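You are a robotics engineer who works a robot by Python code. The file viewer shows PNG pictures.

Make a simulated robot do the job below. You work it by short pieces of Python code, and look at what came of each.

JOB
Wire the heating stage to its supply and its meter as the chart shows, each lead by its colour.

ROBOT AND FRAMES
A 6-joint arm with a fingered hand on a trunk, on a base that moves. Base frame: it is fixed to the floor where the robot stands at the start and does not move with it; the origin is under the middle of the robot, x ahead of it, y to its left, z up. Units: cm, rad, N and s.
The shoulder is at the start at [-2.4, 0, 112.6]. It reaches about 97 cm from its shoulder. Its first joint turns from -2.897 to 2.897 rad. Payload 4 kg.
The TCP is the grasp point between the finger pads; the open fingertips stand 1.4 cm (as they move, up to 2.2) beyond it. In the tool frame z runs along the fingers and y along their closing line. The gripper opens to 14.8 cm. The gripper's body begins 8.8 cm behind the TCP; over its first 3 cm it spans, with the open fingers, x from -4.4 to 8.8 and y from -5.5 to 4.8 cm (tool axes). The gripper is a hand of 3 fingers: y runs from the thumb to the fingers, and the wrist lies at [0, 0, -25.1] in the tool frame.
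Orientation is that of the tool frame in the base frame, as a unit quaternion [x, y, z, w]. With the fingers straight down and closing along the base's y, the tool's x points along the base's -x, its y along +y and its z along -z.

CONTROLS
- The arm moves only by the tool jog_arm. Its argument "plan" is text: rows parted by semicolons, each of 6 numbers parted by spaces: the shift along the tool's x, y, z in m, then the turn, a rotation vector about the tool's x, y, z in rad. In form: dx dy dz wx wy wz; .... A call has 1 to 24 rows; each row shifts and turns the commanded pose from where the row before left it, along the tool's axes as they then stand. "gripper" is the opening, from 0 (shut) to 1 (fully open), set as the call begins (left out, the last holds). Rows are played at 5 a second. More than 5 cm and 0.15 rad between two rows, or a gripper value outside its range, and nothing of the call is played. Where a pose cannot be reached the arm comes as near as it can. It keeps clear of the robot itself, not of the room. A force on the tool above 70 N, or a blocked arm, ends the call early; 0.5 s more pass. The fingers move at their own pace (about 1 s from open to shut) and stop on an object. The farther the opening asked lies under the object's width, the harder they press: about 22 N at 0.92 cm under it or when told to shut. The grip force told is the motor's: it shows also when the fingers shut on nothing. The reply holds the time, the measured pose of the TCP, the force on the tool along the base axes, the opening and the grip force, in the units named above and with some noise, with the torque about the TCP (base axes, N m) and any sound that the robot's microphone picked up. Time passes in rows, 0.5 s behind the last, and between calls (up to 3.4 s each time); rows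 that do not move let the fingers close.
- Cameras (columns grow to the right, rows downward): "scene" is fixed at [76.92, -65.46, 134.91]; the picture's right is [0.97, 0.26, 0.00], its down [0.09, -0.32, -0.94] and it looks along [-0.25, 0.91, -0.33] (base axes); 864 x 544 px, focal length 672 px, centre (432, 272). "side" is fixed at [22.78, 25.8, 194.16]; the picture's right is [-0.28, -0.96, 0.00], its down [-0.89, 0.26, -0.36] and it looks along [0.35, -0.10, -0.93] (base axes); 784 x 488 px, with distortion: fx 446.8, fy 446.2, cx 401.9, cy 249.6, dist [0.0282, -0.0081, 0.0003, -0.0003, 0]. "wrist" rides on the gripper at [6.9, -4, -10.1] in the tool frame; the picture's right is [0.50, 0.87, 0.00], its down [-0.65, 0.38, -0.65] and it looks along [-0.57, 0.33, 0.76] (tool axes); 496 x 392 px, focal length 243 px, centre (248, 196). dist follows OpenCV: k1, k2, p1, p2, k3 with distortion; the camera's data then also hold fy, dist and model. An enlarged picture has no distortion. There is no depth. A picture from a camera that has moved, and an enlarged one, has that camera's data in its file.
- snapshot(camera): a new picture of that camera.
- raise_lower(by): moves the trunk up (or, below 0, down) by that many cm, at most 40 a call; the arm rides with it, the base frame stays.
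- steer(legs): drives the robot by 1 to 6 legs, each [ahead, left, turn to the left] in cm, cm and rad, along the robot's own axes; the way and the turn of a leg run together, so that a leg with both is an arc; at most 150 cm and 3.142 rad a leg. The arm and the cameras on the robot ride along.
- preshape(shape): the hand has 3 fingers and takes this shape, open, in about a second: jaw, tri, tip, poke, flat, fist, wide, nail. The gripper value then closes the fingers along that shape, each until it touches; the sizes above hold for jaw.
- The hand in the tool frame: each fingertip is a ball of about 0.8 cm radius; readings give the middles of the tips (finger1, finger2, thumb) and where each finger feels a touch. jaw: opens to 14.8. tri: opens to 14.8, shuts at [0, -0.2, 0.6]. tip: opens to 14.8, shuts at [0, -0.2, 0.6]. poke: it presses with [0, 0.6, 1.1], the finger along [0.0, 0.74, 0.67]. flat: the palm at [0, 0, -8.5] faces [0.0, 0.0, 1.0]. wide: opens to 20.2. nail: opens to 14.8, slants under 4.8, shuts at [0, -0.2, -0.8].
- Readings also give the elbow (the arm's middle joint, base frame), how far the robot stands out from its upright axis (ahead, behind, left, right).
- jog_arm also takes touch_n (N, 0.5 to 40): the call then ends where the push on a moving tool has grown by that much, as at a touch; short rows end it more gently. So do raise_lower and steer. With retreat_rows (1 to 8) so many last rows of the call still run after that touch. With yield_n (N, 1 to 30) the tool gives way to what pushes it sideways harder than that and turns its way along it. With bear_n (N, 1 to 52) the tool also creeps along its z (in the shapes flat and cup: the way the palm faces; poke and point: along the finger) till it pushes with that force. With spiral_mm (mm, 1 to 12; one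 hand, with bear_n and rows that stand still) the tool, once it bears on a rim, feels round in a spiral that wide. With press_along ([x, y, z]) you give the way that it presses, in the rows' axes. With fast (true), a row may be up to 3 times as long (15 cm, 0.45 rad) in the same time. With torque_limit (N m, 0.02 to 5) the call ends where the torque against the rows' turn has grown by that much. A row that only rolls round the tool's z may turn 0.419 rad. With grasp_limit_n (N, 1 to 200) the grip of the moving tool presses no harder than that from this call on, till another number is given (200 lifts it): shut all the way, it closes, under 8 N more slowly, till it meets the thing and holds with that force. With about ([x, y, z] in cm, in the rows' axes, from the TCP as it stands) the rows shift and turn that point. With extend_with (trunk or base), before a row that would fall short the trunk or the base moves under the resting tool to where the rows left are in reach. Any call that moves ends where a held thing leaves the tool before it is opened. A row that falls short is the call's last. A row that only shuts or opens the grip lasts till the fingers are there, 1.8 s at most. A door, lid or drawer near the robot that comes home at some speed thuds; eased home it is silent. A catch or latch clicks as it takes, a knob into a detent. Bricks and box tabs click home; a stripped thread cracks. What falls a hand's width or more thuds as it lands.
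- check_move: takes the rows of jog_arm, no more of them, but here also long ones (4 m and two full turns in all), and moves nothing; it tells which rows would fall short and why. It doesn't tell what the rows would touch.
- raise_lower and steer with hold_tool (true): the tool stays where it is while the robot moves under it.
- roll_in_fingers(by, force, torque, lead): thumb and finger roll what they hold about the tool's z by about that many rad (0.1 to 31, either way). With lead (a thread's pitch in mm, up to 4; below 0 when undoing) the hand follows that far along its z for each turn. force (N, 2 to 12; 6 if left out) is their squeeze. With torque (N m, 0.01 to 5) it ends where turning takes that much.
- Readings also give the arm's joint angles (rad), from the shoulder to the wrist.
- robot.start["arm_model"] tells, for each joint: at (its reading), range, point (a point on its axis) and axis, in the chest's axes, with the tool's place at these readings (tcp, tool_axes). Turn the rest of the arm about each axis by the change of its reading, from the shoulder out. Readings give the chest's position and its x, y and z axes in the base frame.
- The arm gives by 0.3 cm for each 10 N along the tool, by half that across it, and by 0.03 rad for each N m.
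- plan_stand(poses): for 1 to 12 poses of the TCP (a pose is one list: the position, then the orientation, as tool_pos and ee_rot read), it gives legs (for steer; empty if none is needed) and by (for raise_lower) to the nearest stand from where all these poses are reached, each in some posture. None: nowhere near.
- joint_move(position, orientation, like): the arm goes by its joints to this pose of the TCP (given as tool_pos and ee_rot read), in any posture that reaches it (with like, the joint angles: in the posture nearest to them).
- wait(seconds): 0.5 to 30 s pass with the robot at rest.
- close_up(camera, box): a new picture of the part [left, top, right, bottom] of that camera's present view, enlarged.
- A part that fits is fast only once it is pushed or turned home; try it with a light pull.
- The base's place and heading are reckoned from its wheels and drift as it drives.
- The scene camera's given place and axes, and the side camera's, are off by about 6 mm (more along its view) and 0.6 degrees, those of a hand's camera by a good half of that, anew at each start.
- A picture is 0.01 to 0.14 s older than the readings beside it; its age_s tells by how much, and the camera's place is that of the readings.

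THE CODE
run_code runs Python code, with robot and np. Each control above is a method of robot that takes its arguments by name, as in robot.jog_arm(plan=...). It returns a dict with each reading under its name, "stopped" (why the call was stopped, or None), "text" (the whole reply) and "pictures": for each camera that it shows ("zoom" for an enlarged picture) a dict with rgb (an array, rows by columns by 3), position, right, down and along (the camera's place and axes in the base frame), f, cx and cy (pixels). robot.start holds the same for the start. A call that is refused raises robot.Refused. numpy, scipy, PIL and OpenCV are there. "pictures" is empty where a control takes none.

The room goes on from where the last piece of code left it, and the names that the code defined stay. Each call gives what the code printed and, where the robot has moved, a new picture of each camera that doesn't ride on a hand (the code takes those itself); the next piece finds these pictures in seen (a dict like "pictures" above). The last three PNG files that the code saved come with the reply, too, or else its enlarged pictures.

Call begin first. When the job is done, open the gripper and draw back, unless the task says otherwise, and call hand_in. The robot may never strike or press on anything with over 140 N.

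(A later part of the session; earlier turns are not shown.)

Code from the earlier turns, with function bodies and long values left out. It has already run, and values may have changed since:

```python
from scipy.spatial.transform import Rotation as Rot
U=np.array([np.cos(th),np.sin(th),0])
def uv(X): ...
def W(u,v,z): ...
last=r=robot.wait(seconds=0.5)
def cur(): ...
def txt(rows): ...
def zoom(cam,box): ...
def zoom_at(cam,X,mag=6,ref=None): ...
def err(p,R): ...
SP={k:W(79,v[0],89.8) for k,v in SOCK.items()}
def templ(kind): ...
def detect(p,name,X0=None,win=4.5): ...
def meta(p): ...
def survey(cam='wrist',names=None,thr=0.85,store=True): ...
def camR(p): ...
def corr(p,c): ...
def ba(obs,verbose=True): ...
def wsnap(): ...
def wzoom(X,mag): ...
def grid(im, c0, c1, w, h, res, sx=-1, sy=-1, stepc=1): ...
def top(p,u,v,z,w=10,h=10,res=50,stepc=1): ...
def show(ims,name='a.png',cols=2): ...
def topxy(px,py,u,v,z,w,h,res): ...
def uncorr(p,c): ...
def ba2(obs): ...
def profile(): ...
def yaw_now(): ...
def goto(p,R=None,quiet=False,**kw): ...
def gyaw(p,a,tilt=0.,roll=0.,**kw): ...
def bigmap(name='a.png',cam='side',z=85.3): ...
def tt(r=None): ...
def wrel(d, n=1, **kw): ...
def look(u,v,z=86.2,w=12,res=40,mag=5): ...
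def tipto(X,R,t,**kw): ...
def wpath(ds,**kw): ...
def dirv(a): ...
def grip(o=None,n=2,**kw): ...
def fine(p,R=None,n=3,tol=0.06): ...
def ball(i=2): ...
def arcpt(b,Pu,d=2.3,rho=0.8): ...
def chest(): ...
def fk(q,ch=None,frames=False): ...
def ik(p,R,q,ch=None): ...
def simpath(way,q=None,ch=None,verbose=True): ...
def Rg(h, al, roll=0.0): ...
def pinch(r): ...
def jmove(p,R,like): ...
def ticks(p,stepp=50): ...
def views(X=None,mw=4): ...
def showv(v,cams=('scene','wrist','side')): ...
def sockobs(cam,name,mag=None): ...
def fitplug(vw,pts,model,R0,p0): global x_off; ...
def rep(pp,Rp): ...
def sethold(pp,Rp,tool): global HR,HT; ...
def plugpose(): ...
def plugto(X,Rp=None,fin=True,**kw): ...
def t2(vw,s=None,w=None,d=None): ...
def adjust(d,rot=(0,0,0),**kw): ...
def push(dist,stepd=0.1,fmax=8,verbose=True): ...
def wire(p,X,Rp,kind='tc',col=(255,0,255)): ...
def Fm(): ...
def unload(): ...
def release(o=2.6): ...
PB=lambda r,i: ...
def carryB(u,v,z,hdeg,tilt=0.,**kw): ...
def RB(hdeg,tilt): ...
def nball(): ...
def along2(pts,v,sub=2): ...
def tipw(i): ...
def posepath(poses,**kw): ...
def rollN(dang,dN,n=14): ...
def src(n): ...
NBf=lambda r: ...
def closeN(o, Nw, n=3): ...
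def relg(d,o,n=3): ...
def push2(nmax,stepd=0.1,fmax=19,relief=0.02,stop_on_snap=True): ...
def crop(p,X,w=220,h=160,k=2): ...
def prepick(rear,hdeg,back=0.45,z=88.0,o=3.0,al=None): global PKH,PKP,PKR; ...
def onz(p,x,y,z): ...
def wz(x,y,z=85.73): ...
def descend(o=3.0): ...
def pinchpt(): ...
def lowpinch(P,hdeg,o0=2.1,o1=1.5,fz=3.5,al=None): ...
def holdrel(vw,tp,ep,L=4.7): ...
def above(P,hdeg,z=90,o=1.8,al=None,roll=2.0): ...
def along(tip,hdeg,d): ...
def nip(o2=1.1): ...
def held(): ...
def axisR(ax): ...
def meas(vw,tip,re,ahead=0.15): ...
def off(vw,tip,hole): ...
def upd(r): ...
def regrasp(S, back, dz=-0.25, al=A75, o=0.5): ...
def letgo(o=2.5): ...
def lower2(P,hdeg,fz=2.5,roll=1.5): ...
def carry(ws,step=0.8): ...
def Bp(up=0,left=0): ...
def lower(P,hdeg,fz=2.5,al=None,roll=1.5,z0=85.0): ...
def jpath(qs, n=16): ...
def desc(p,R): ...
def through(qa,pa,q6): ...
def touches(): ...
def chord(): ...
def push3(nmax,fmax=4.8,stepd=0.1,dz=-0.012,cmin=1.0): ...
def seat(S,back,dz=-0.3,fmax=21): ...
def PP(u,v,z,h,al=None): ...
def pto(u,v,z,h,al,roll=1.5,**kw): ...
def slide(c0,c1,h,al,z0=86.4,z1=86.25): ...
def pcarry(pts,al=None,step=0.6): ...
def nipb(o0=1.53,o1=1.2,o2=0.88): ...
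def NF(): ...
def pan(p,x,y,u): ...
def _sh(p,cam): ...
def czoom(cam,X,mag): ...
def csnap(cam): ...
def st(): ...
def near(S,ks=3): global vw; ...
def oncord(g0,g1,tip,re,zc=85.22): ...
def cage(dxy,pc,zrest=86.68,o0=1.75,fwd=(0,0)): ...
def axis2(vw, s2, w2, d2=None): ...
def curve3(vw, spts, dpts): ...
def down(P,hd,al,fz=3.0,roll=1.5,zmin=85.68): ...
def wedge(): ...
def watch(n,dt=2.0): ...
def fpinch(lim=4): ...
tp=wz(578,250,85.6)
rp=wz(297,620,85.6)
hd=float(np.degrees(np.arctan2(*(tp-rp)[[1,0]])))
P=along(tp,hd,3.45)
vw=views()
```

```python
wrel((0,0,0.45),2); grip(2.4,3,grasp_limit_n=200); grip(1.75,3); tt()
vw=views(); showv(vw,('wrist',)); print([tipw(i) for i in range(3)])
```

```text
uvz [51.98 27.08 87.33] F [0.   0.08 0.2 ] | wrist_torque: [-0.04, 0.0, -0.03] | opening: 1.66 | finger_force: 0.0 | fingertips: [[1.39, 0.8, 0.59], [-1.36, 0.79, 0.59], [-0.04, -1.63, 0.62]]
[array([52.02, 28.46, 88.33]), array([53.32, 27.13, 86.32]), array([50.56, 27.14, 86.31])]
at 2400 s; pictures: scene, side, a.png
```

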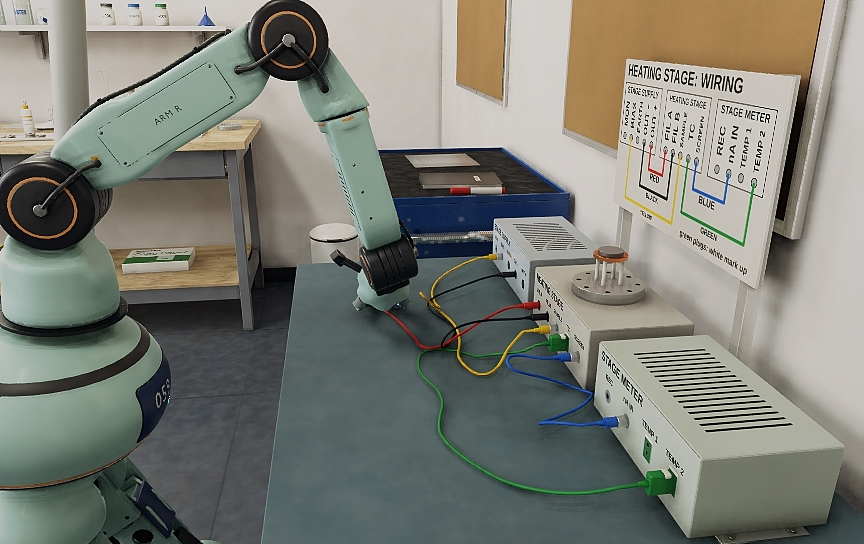

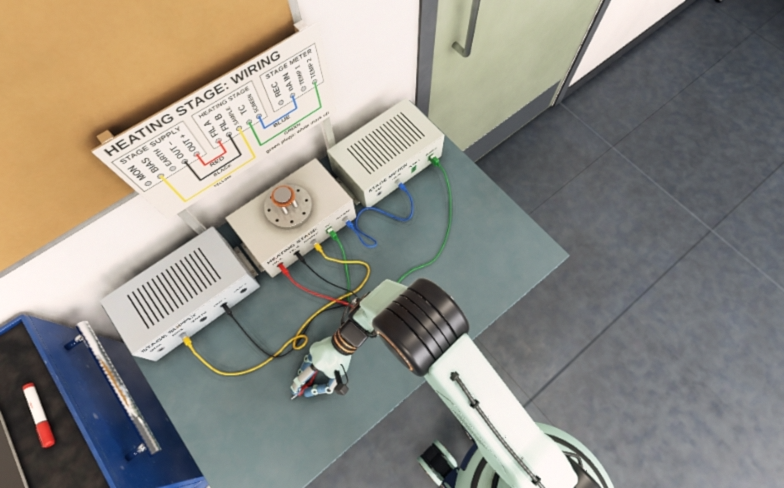

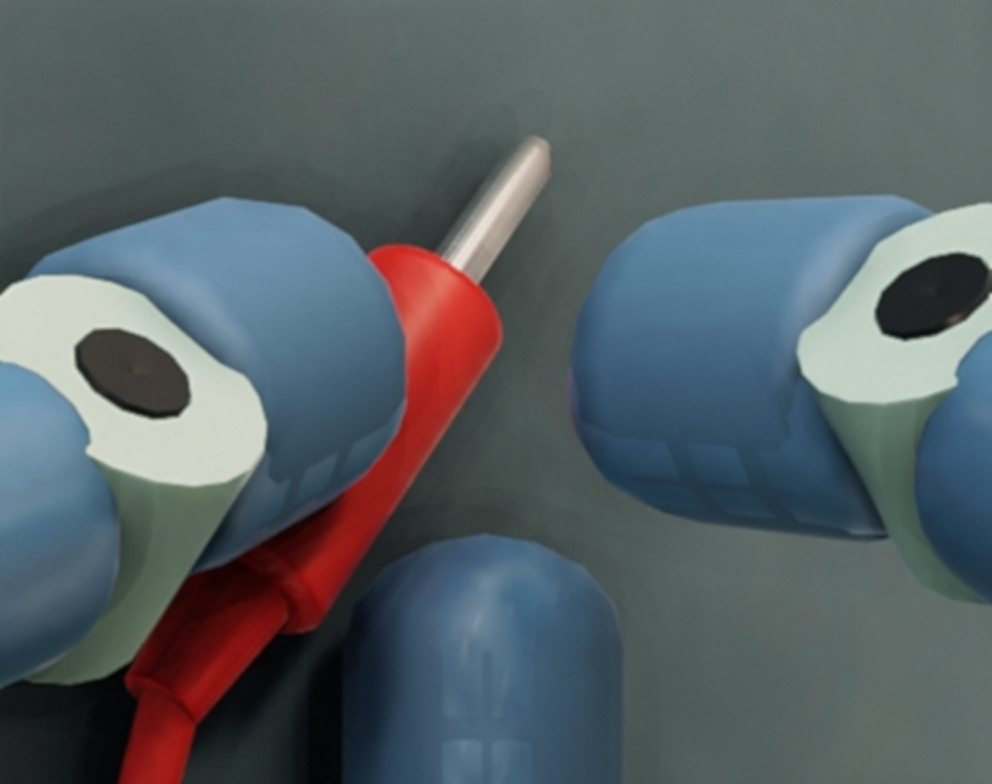

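```python
tp=wz(534,153,85.6); rp=wz(164,698,85.6); hd=float(np.degrees(np.arctan2(*(tp-rp)[[1,0]]))); P=along(tp,hd,3.5); print(tp,rp,np.linalg.norm(tp-rp),hd,P)
pto(P[0],P[1],86.12,hd,np.radians(56),roll=1.5,step=0.1,astep=0.02,touch_n=3)
for i in range(9):
    F=Fm(); z=(tipw(1)[2]+tipw(2)[2])/2; print(F,round(z,2),[l for l in last['text'].split('\n') if l.startswith('touch')])
    if F[2]>5.0 or z<85.62: break
    wrel((0,0,-0.09),2)
fpinch()
wrel((0,0,0.9),4); st(); print(wedge())
upd(robot.jog_arm(plan=txt([np.zeros(6)]*2),gripper=0,grasp_limit_n=7)); st(); print(wedge())
vw=views(); showv(vw,('wrist',))
```

```text
[51.63 30.66 85.6 ] [51.75 25.26 85.6 ] 5.403036281998287 91.29078845685235 [51.71 27.16]
   pinch [51.68 27.15 86.11] F [ 0.15  0.59 -0.4 ] []
[ 0.13  0.08 -0.17] 86.12 []
[ 0.02  0.22 -0.29] 85.96 []
[-0.36  0.07  1.28] 85.76 ['touch: [-, [-2.01, 0.73, 1.08], [-0.53, -1.66, 1.41]]']
[ 0.15 -0.19  0.99] 85.97 ['touch: [-, [-2.17, 0.72, 1.12], -]']
[ 0.46 -0.34  4.31] 86.0 ['touch: [-, [-2.08, 0.72, 1.12], [-0.49, -1.72, 1.5]]']
[1.12 0.1  7.06] 85.98 ['touch: [-, [-2.13, 0.78, 1.17], [-0.55, -1.84, 1.48]]']
uvz [51.94 27.19 86.66] F [-1.33  0.38  4.7 ] | wrist_torque: [0.01, 0.05, -0.04] | opening: 0.92 | finger_force: 3.9 | fingertips: [[0.43, 0.27, 0.4], [-0.99, 0.82, 0.51], [-0.03, -1.18, 0.53]] | touch: [[-0.04, -0.03, 0.75], [-0.97, 0.37, 0.54], [-0.48, -0.88, 0.74]]
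chord 1.36 NF 2.22 ff 3.9 f1 [0.43, 0.27, 0.4] ['touch: [[-0.04, -0.03, 0.75], [-0.97, 0.37, 0.54], [-0.48, -0.88, 0.74]]']
[23, 34] [53.12 27.39 85.97] [50.91 27.26 85.88]
chord 1.17 NF 2.24 ff 3.1 f1 [0.36, 0.24, 0.54] ['touch: [-, [-0.93, 0.27, 0.7], [-0.38, -0.76, 0.68]]']
[24, 11]
chord 1.16 NF 2.22 ff 5.3 f1 [0.35, 0.2, 0.48] ['touch: [[-0.1, -0.18, 0.56], [-0.91, 0.25, 0.74], [-0.44, -0.81, 0.65]]']
[14, 16]
at 2413 s; pictures: scene, side, a.png
```

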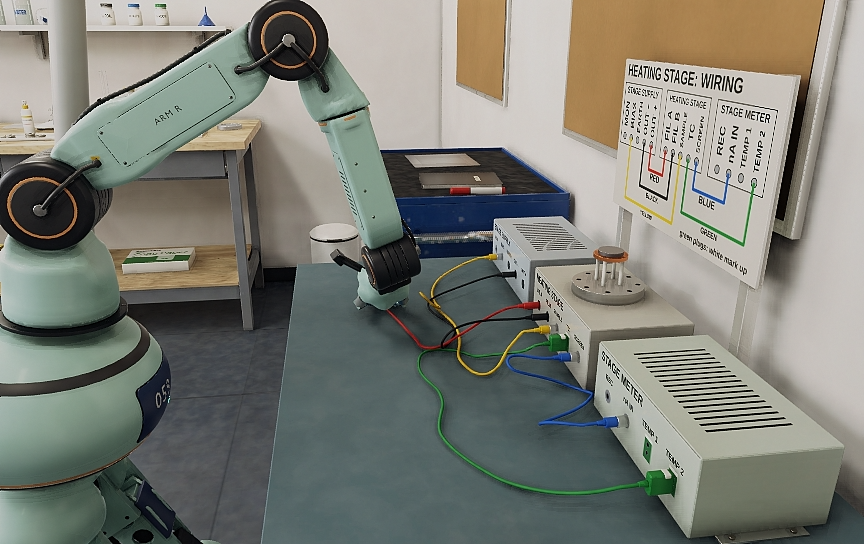

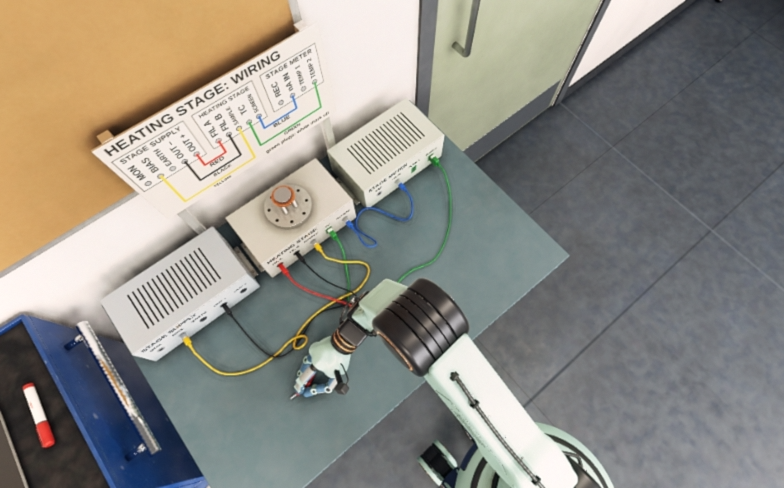

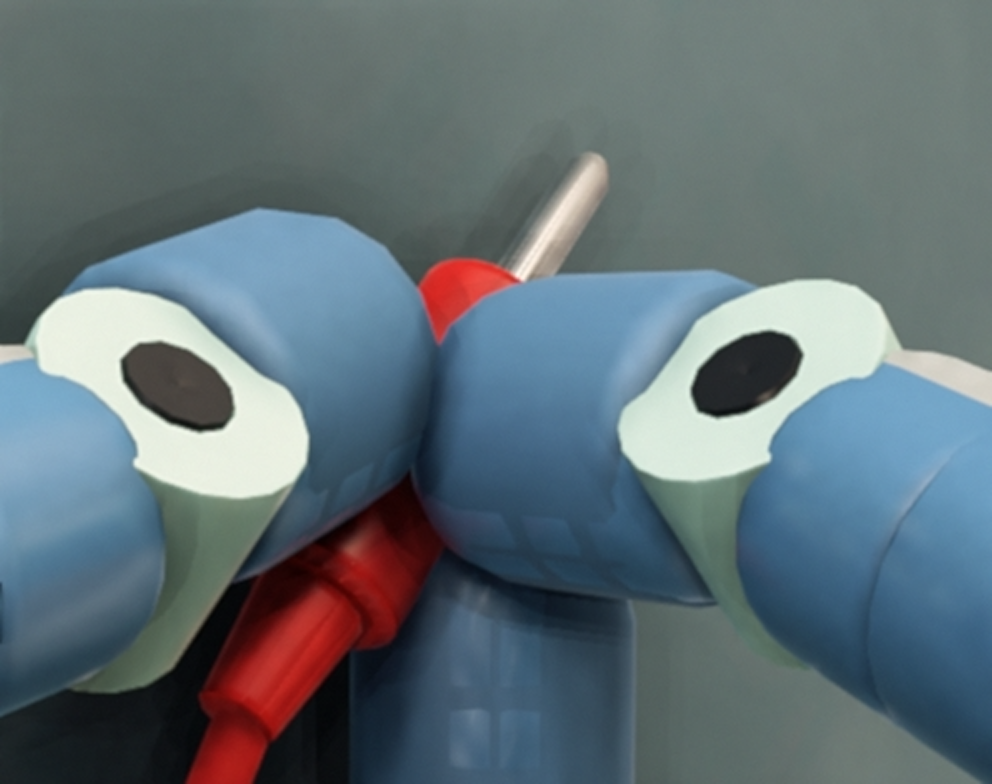

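```python
ok=pcarry([(52.8,26.3,91.8,88),(58,25.8,93.6,72),(64,25.3,93.6,48),(69,24.6,92,20),(71.3,25.2,90.5,0)],al=np.radians(56),step=0.6); st(); print(wedge())
vw=views(); showv(vw)
```

```text
uvz [52.77 26.15 92.68] F [ 0.16  0.37 -0.1 ] | wrist_torque: [-0.01, 0.01, 0.02] | opening: 0.76 | finger_force: 4.8 | fingertips: [[0.35, 0.2, 0.48], [-1.13, 0.77, 0.57], [-0.02, -1.15, 0.7]] | touch: [[-0.09, -0.19, 0.61], [-0.87, 0.2, 0.77], [-0.43, -0.82, 0.63]]
uvz [57.74 25.57 94.31] F [-0.25  0.43 -0.9 ] | wrist_torque: [0.0, 0.0, 0.01] | opening: 0.77 | finger_force: 5.0 | fingertips: [[0.35, 0.2, 0.48], [-1.03, 0.65, 0.51], [-0.02, -1.15, 0.7]] | touch: [[-0.08, -0.18, 0.53], [-0.9, 0.21, 0.66], [-0.31, -0.84, 0.62]]
uvz [63.97 25.4  94.48] F [0.05 0.63 0.1 ] | wrist_torque: [0.02, 0.03, -0.02] | opening: 0.77 | finger_force: 5.1 | fingertips: [[0.35, 0.2, 0.48], [-1.03, 0.65, 0.51], [-0.02, -1.15, 0.7]] | touch: [-, [-0.93, 0.18, 0.69], [-0.3, -0.81, 0.71]]
uvz [68.57 24.55 92.85] F [-0.29 -0.42 -0.3 ] | wrist_torque: [0.0, -0.02, -0.01] | opening: 0.76 | finger_force: 4.3 | fingertips: [[0.35, 0.2, 0.48], [-0.92, 0.73, 0.56], [-0.02, -1.24, 0.46]] | touch: [-, [-0.9, 0.2, 0.76], [-0.32, -0.68, 0.65]]
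uvz [71.25 25.24 91.32] F [ 0.09 -0.8  -0.1 ] | wrist_torque: [0.0, 0.02, 0.0] | opening: 0.76 | finger_force: 4.8 | fingertips: [[0.29, 0.15, 0.37], [-0.92, 0.73, 0.56], [-0.02, -1.24, 0.46]] | touch: [-, [-0.86, 0.23, 0.71], [-0.37, -0.71, 0.59]]
chord 1.07 NF 2.17 ff 4.8 f1 [0.29, 0.15, 0.37] ['touch: [-, [-0.86, 0.23, 0.71], [-0.37, -0.71, 0.59]]']
[26, 11]
at 2424 s; pictures: scene, side, a.png, b.png, c.png
```

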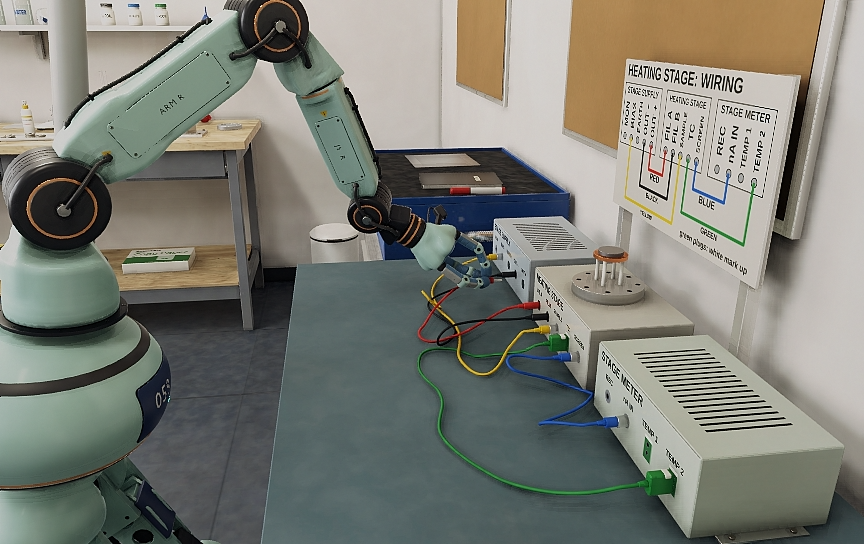

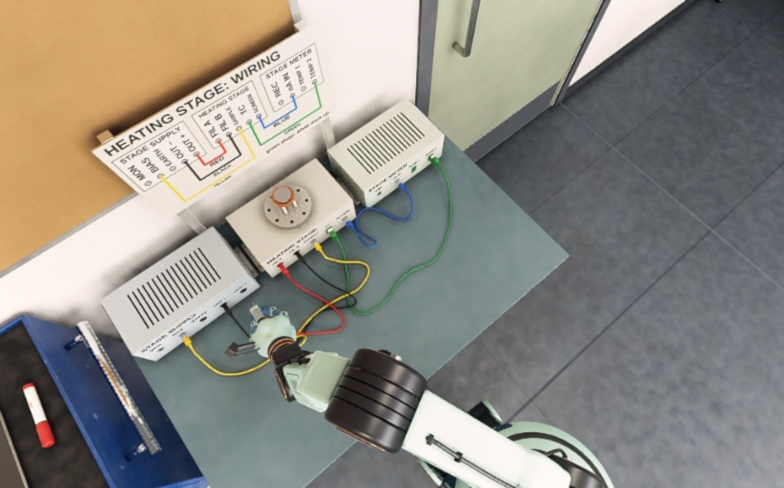

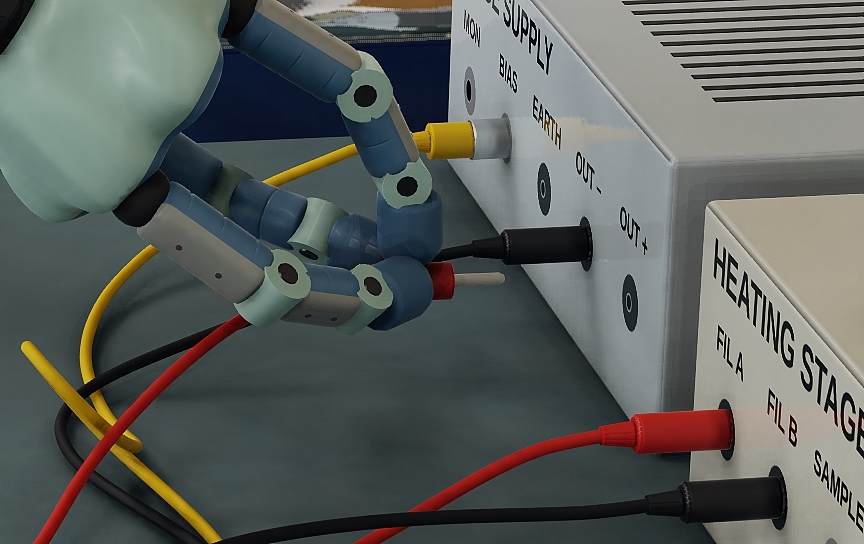

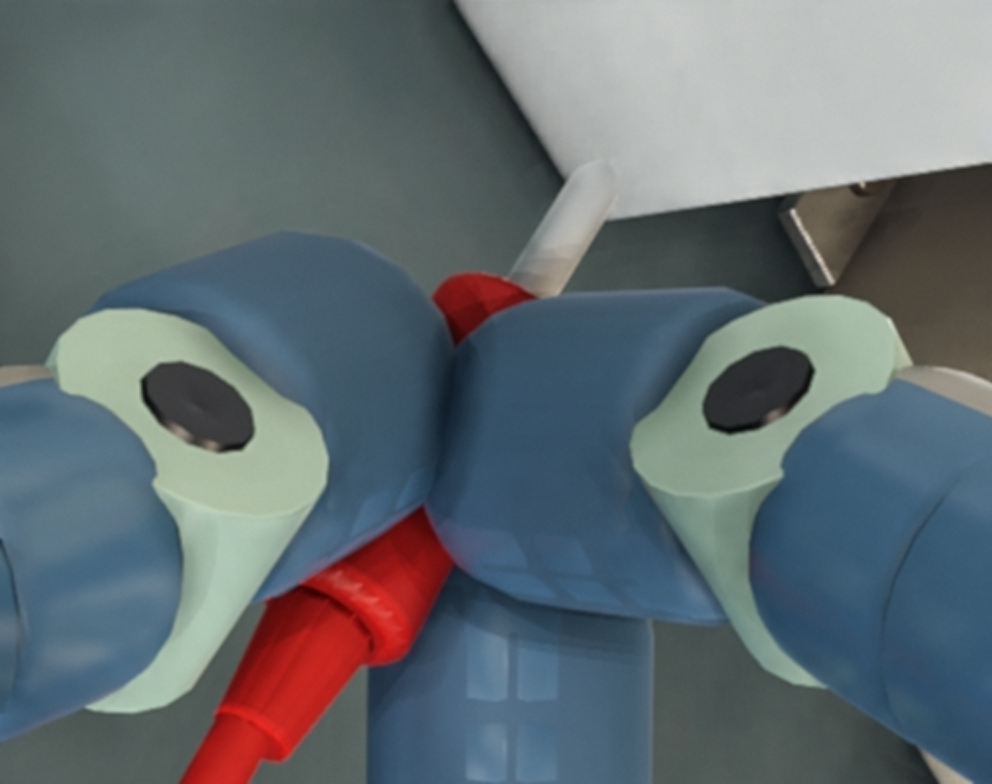

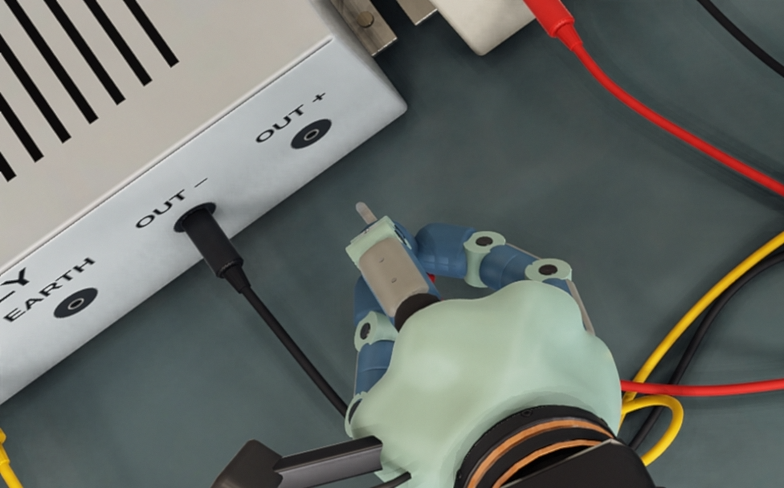

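```python
ax=axis2(vw,((501,278),(436,281)),((597,178),(250,735)))
t,e=t2(vw,s=(501,278),w=(597,178),d=(361,206)); print(uv(t),e)
t,e=t2(vw,s=(501,278),w=(597,178)); print(uv(t),e,(tipw(1)+tipw(2))/2)
h,e=t2(vw,s=(629,303),d=(311,134)); print(uv(h),e, uv(SP['OUT+']))
pp=t+0.1*ax; Rp=axisR(ax); rep(pp,Rp); sethold(pp,Rp,vw['tool'])
S=W(79.04,25.5,88.94)
BR=Rot.from_rotvec(U*np.radians(6)).as_matrix()@Bp(0)
plugto(S-2.2*U+W(0,0,0.3),BR,fin=False,step=0.5); st()
plugto(S-0.5*U,BR,step=0.3,touch_n=3); st()
near(S)
```

```text
axis yaw 2.1 pitch -1.5
[74.81 25.38 90.08] [0.03, 0.02, 0.05]
[74.84 25.37 90.08] [0.01, 0.01] [71.37 25.25 90.59]
[79.07 25.43 88.96] [0.01, 0.01] [79.07 25.45 88.96]
tip [74.94 25.38 90.08] rot(u,v,z) deg [-0.    1.53  2.13]
uvz [73.16 25.46 90.62] F(uvz) [-0.05  0.13  0.1 ] open 0.76 ff 4.6 stop None
chord 1.02 NF 2.17 ff 4.6 f1 [0.29, 0.15, 0.37] ['touch: [-, [-0.83, 0.17, 0.62], [-0.31, -0.71, 0.57]]']
uvz [74.73 25.25 90.02] F(uvz) [ 0.58  0.08 -0.2 ] open 0.75 ff 3.0 stop None
chord 1.07 NF 2.42 ff 3.0 f1 [0.34, 0.2, 0.43] ['touch: [-, [-0.97, 0.2, 0.73], [-0.34, -0.66, 0.67]]']
at 2429 s; pictures: scene, side, a.png, b.png, c.png
```

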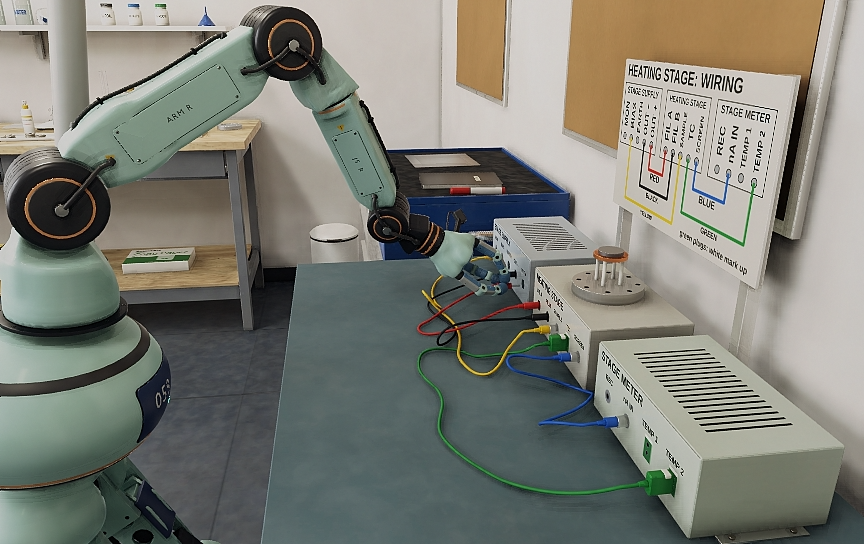

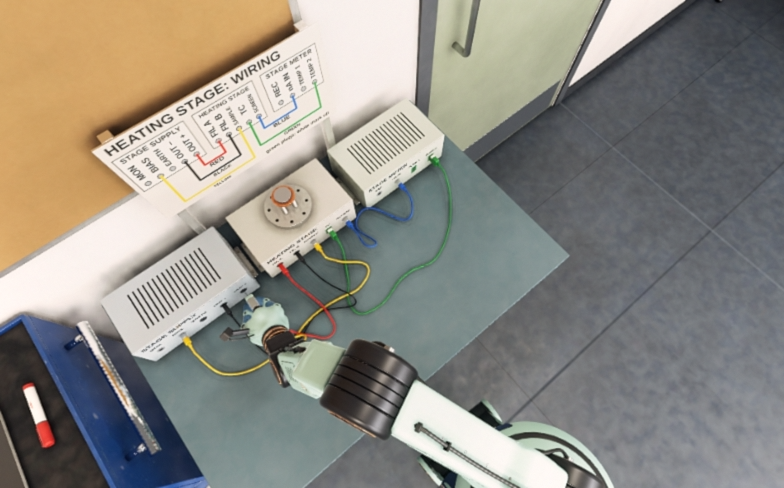

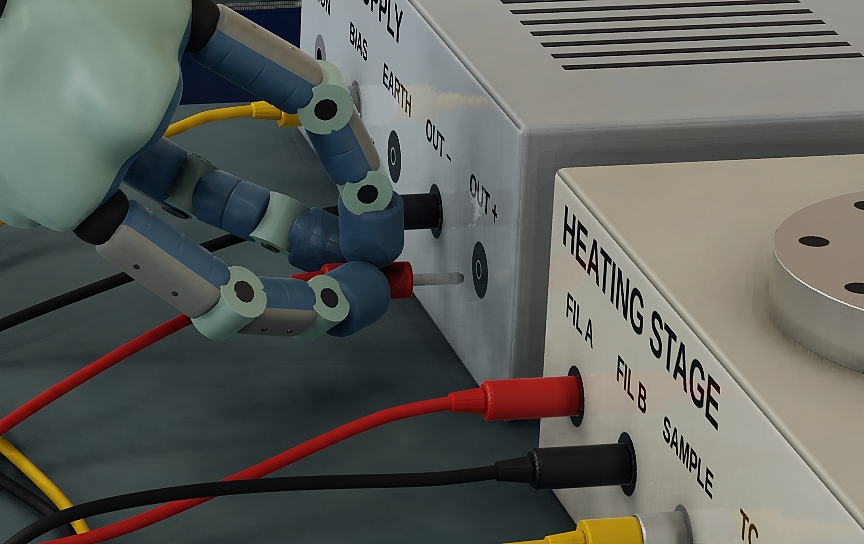

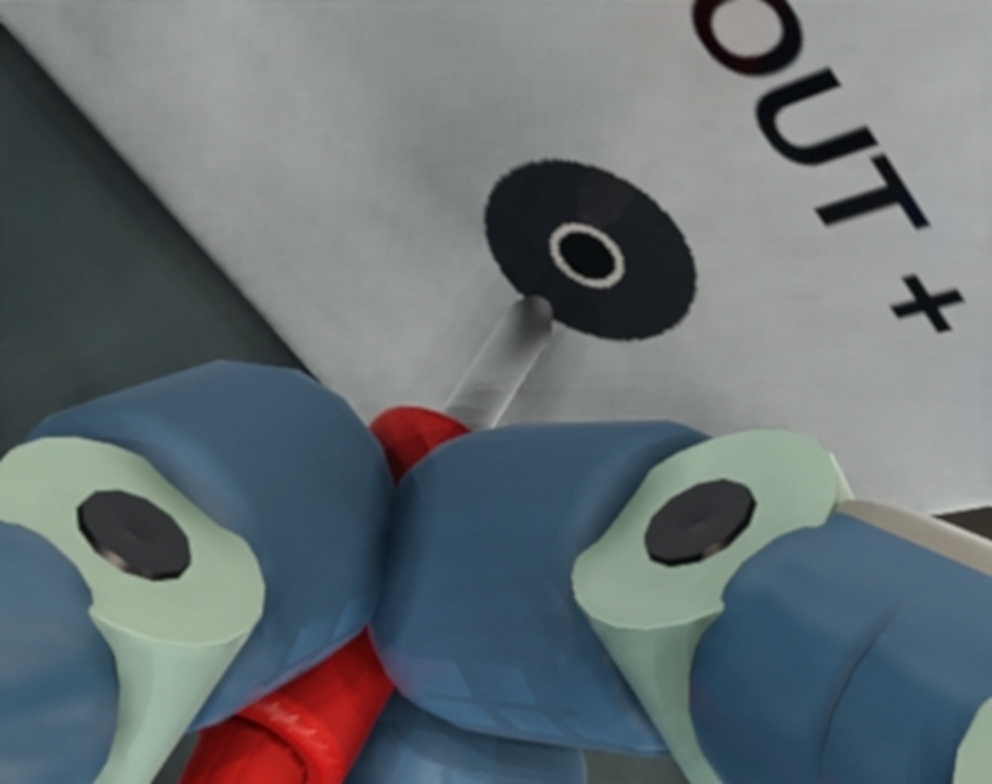

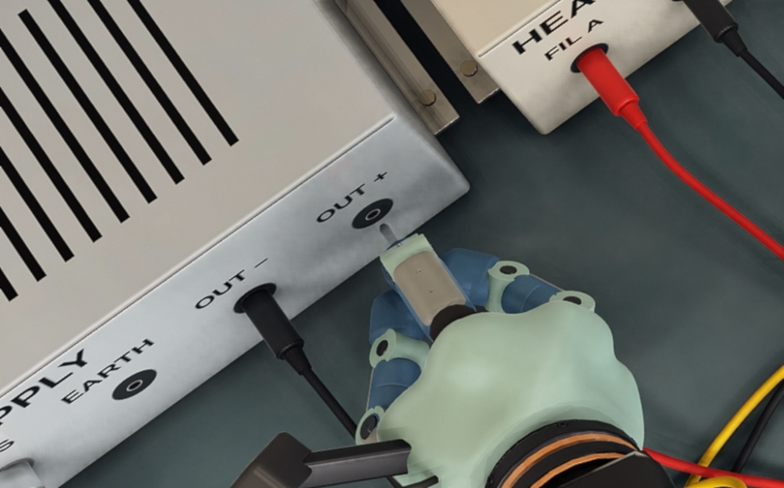

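```python
d=off(vw,dict(s=(459,278),w=(532,315)),dict(s=(479,270),w=(587,256)))
d3=off(vw,dict(s=(459,278),w=(532,315),d=(385,229)),dict(s=(479,270),w=(587,256),d=(373,214)))
ax=axis2(vw,((459,278),(413,279.5)),((532,315),(468,420)))
wrel((d[0]-0.25,d[1],d[2]),2); st()
near(S)
```

```text
tip [78.46 25.5  88.71] hole [79.1  25.49 88.95] off [ 0.64 -0.01  0.23]
tip [78.42 25.46 88.71] hole [79.09 25.46 88.95] off [ 0.67 -0.    0.24]
axis yaw -0.3 pitch -1.5
chord 1.15 NF 2.34 ff 3.5 f1 [0.34, 0.2, 0.43] ['touch: [-, [-0.89, 0.22, 0.74], [-0.4, -0.82, 0.71]]']
at 2430 s; pictures: scene, side, a.png, b.png, c.png
```

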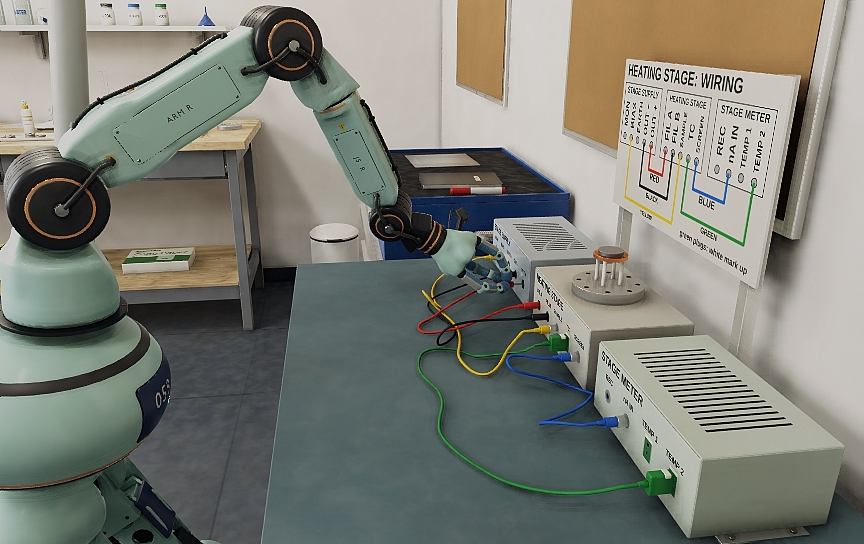

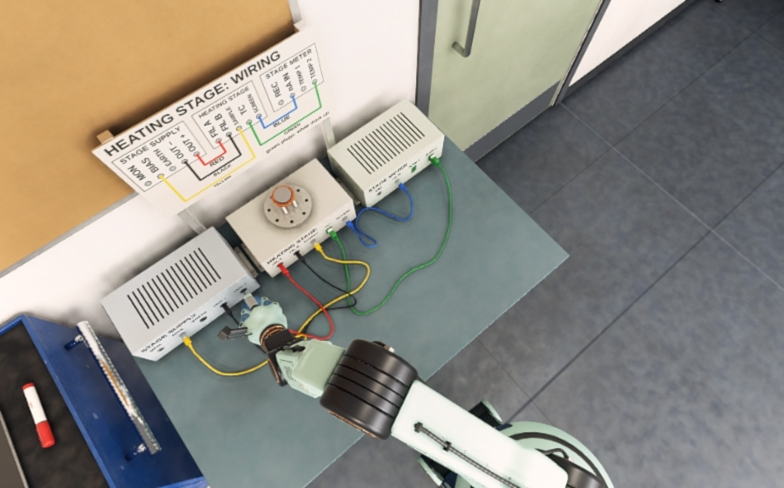

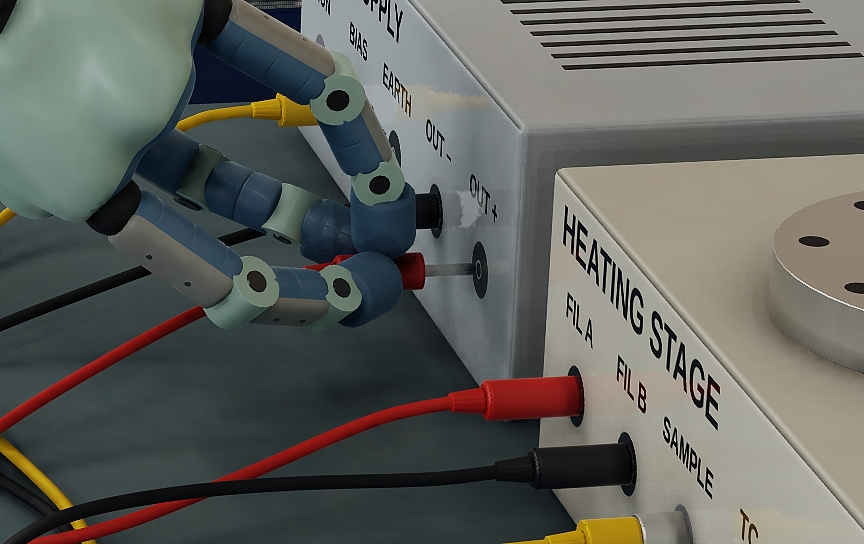

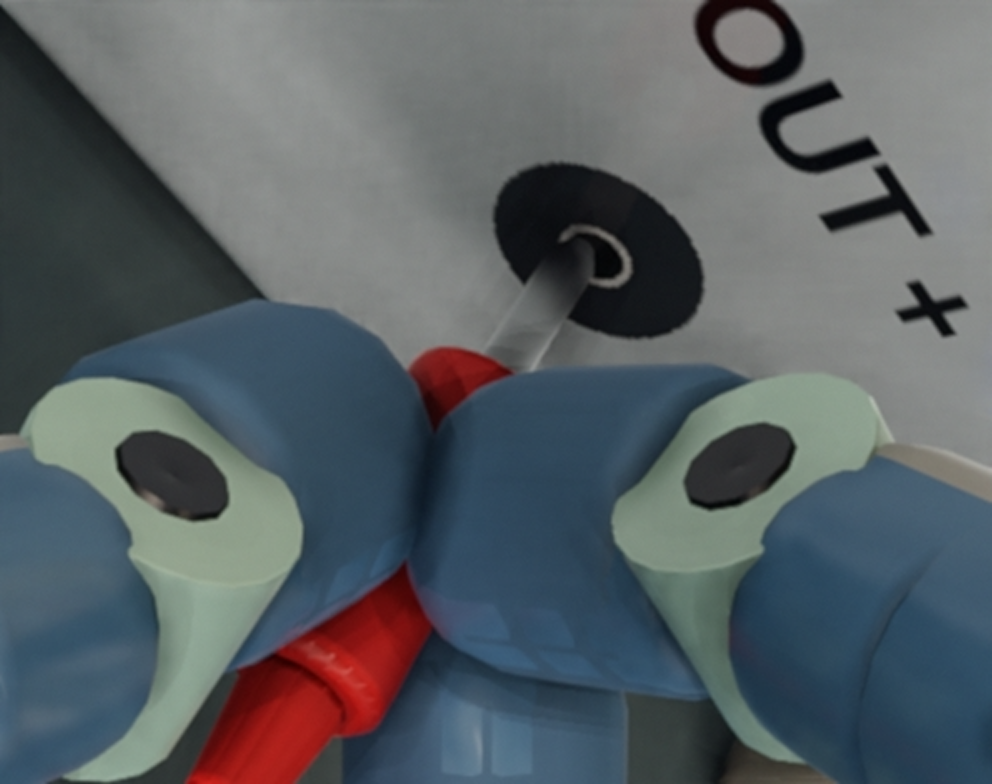

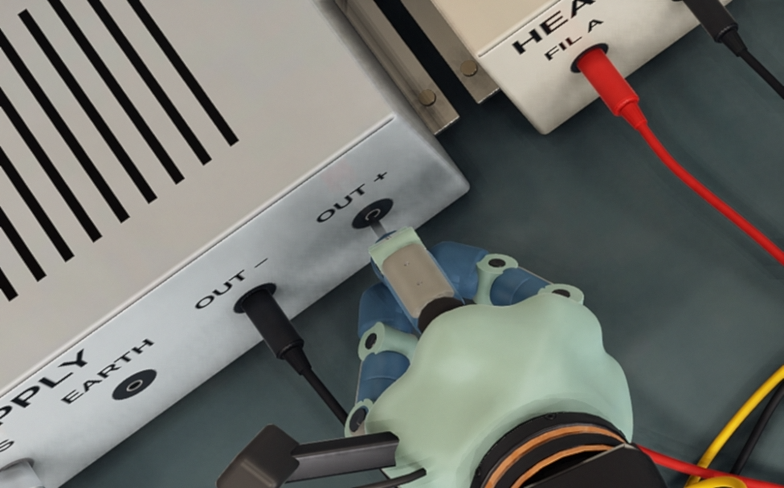

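```python
d=off(vw,dict(s=(472,269),w=(574,257)),dict(s=(479,270),w=(595,256)))
wrel((0.08,d[1],d[2]),1)
F=np.zeros(3); u0=uv(cur()[0])[0]
for i in range(13):
    p,R=cur(); dd=W(0.1,np.clip(F[1]*0.03,-0.04,0.04),-0.035 if -F[0]>1.0 else -0.005)
    r=upd(robot.jog_arm(plan=txt([np.r_[R.T@dd/100,0,0,0],np.zeros(6),np.zeros(6)])))
    F=uv(np.array(r.get('mean force',r['force']))); print(uv(plugpose()[0]),F,end=' '); st()
    if -F[0]>4.5 or r['stopped'] or chord()<0.8 or NF()<1.9: break
near(S)
```

```text
tip [78.9  25.57 88.97] hole [79.08 25.42 88.98] off [ 0.18 -0.15  0.01]
[79.09 25.39 89.12] [-0.01 -0.05  0.29] chord 1.10 NF 2.34 ff 3.1 f1 [0.34, 0.2, 0.43] ['touch: [-, [-0.85, 0.21, 0.62], [-0.43, -0.8, 0.69]]']
[79.09 25.39 89.12] [-0.35 -0.13 -0.06] chord 1.20 NF 2.34 ff 3.3 f1 [0.34, 0.2, 0.43] ['touch: [-, [-1.01, 0.2, 0.67], [-0.32, -0.78, 0.71]]']
[79.29 25.41 89.13] [-0.22 -0.42 -0.6 ] chord 1.09 NF 2.34 ff 3.7 f1 [0.34, 0.2, 0.43] ['touch: [-, [-0.9, 0.23, 0.7], [-0.38, -0.73, 0.74]]']
[79.5  25.41 89.22] [-0.52 -0.1  -0.1 ] chord 1.04 NF 2.34 ff 3.2 f1 [0.34, 0.2, 0.43] ['touch: [-, [-0.96, 0.2, 0.7], [-0.5, -0.73, 0.74]]']
[79.5  25.49 89.17] [-1.4   0.11 -0.1 ] chord 1.05 NF 2.34 ff 3.0 f1 [0.34, 0.2, 0.43] ['touch: [-, [-0.86, 0.23, 0.75], [-0.37, -0.69, 0.64]]']
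[79.6  25.53 89.24] [-1.46 -0.36 -0.16] chord 1.02 NF 2.34 ff 3.3 f1 [0.34, 0.2, 0.43] ['touch: [-, [-0.95, 0.18, 0.69], [-0.41, -0.68, 0.71]]']
[79.69 25.49 89.1 ] [-2.05 -0.    0.12] chord 1.00 NF 2.18 ff 5.8 f1 [0.34, 0.2, 0.43] ['touch: [-, [-0.82, 0.26, 0.61], [-0.36, -0.63, 0.65]]']
[79.7 25.5 89.1] [-1.65 -0.01 -0.03] chord 1.13 NF 2.22 ff 3.2 f1 [0.34, 0.2, 0.43] ['touch: [-, [-0.91, 0.21, 0.6], [-0.25, -0.71, 0.59]]']
[79.78 25.41 89.12] [-2.11  0.1   0.11] chord 1.04 NF 2.09 ff 4.3 f1 [0.23, 0.23, 0.38] ['touch: [-, [-0.84, 0.25, 0.58], [-0.28, -0.62, 0.65]]']
[79.94 25.16 89.03] [-1.71  0.17  0.99] chord 1.07 NF 2.08 ff 2.5 f1 [0.36, 0.17, 0.39] ['touch: [-, [-0.81, 0.17, 0.75], [-0.23, -0.73, 0.68]]']
[79.99 25.19 89.02] [-2.16 -0.64  1.2 ] chord 0.00 NF 1.78 ff 6.7 f1 [0.26, 0.17, 0.42] []
at 2440 s; pictures: scene, side, a.png, b.png, c.png
```

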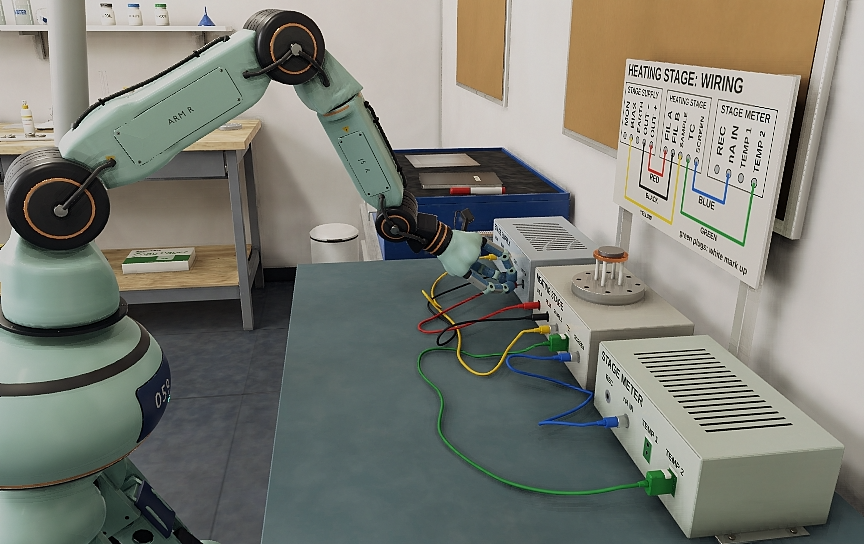

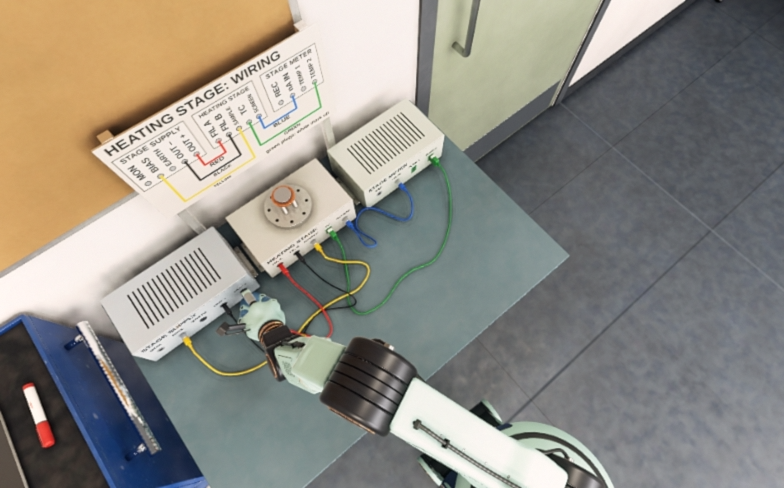

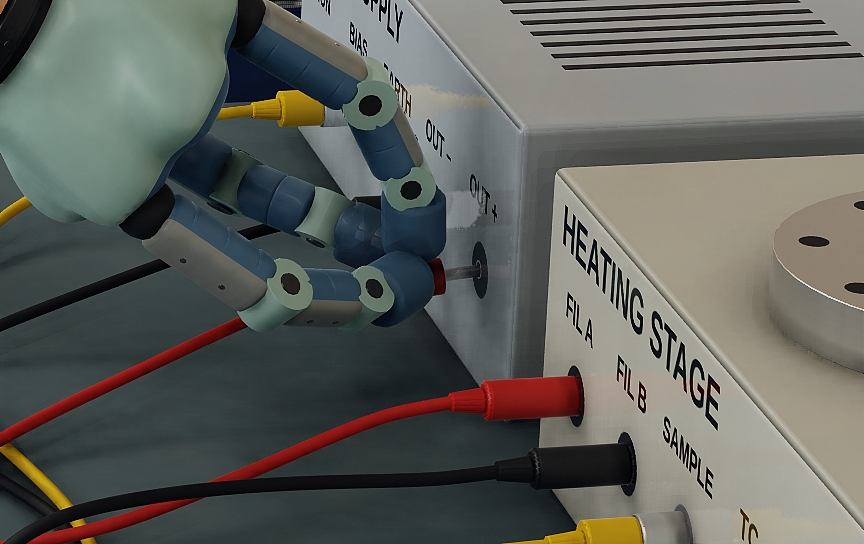

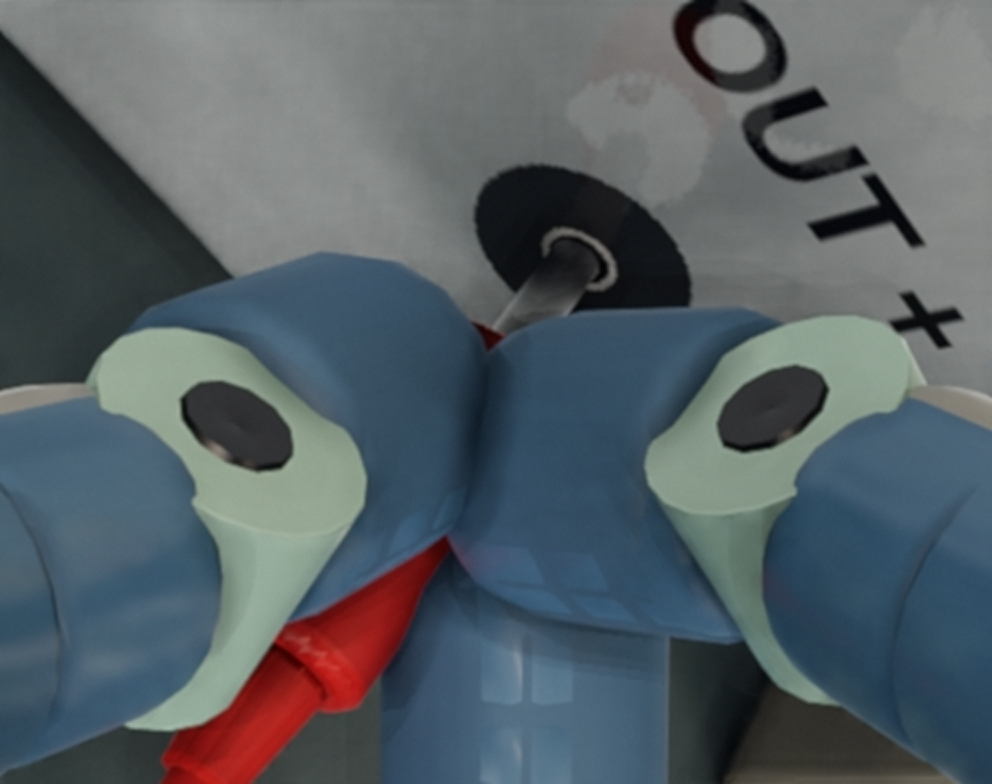

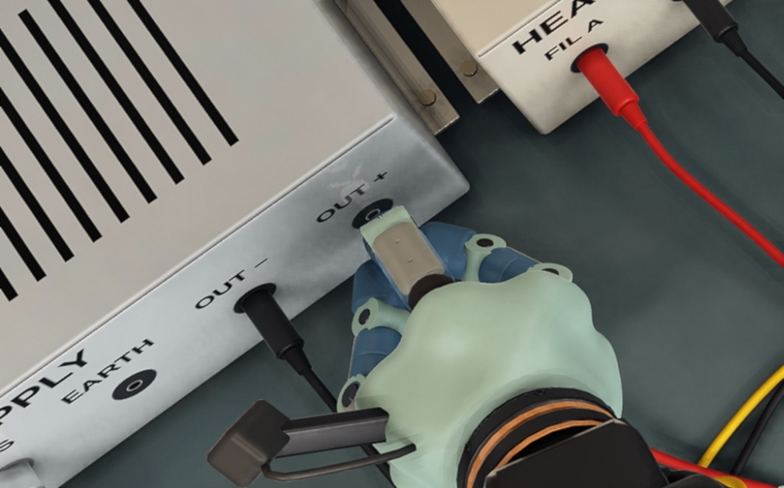

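```python
print([tipw(i) for i in range(3)])
relg((0.1,0.1,0.15),2.15,2)
pc=(tipw(1)+tipw(2))/2; print(pc)
wrel((75.9-pc[0],25.4-pc[1],88.3-pc[2]),5); tt(); print([tipw(i) for i in range(3)])
vw=views(S-1.5*U); showv(vw)
```

```text
[array([76.8 , 25.04, 90.2 ]), array([76.43, 24.12, 89.46]), array([76.45, 25.89, 89.58])]
uvz [76.39 25.5  90.13] F [-0.1   0.26 -0.1 ] | wrist_torque: [-0.01, 0.02, -0.02] | opening: 2.24 | finger_force: 0.1 | fingertips: [[1.59, 1.01, 0.6], [-1.76, 0.96, 0.61], [-0.02, -1.93, 0.59]]
    [array([77.91, 25.19, 91.36]), array([76.28, 23.98, 88.7 ]), array([76.42, 27.31, 89.22])]
[76.35 25.64 88.96]
uvz [75.99 25.07 89.6 ] F [ 0.72 -0.09 -0.3 ] | wrist_torque: [-0.01, 0.02, -0.03] | opening: 2.13 | finger_force: 0.0 | fingertips: [[1.59, 1.01, 0.6], [-1.59, 0.78, 0.55], [-0.02, -1.93, 0.59]]
[array([77.5 , 24.76, 90.83]), array([75.86, 23.77, 88.28]), array([76.02, 26.87, 88.69])]
at 2442 s; pictures: scene, side, a.png, b.png, c.png
```

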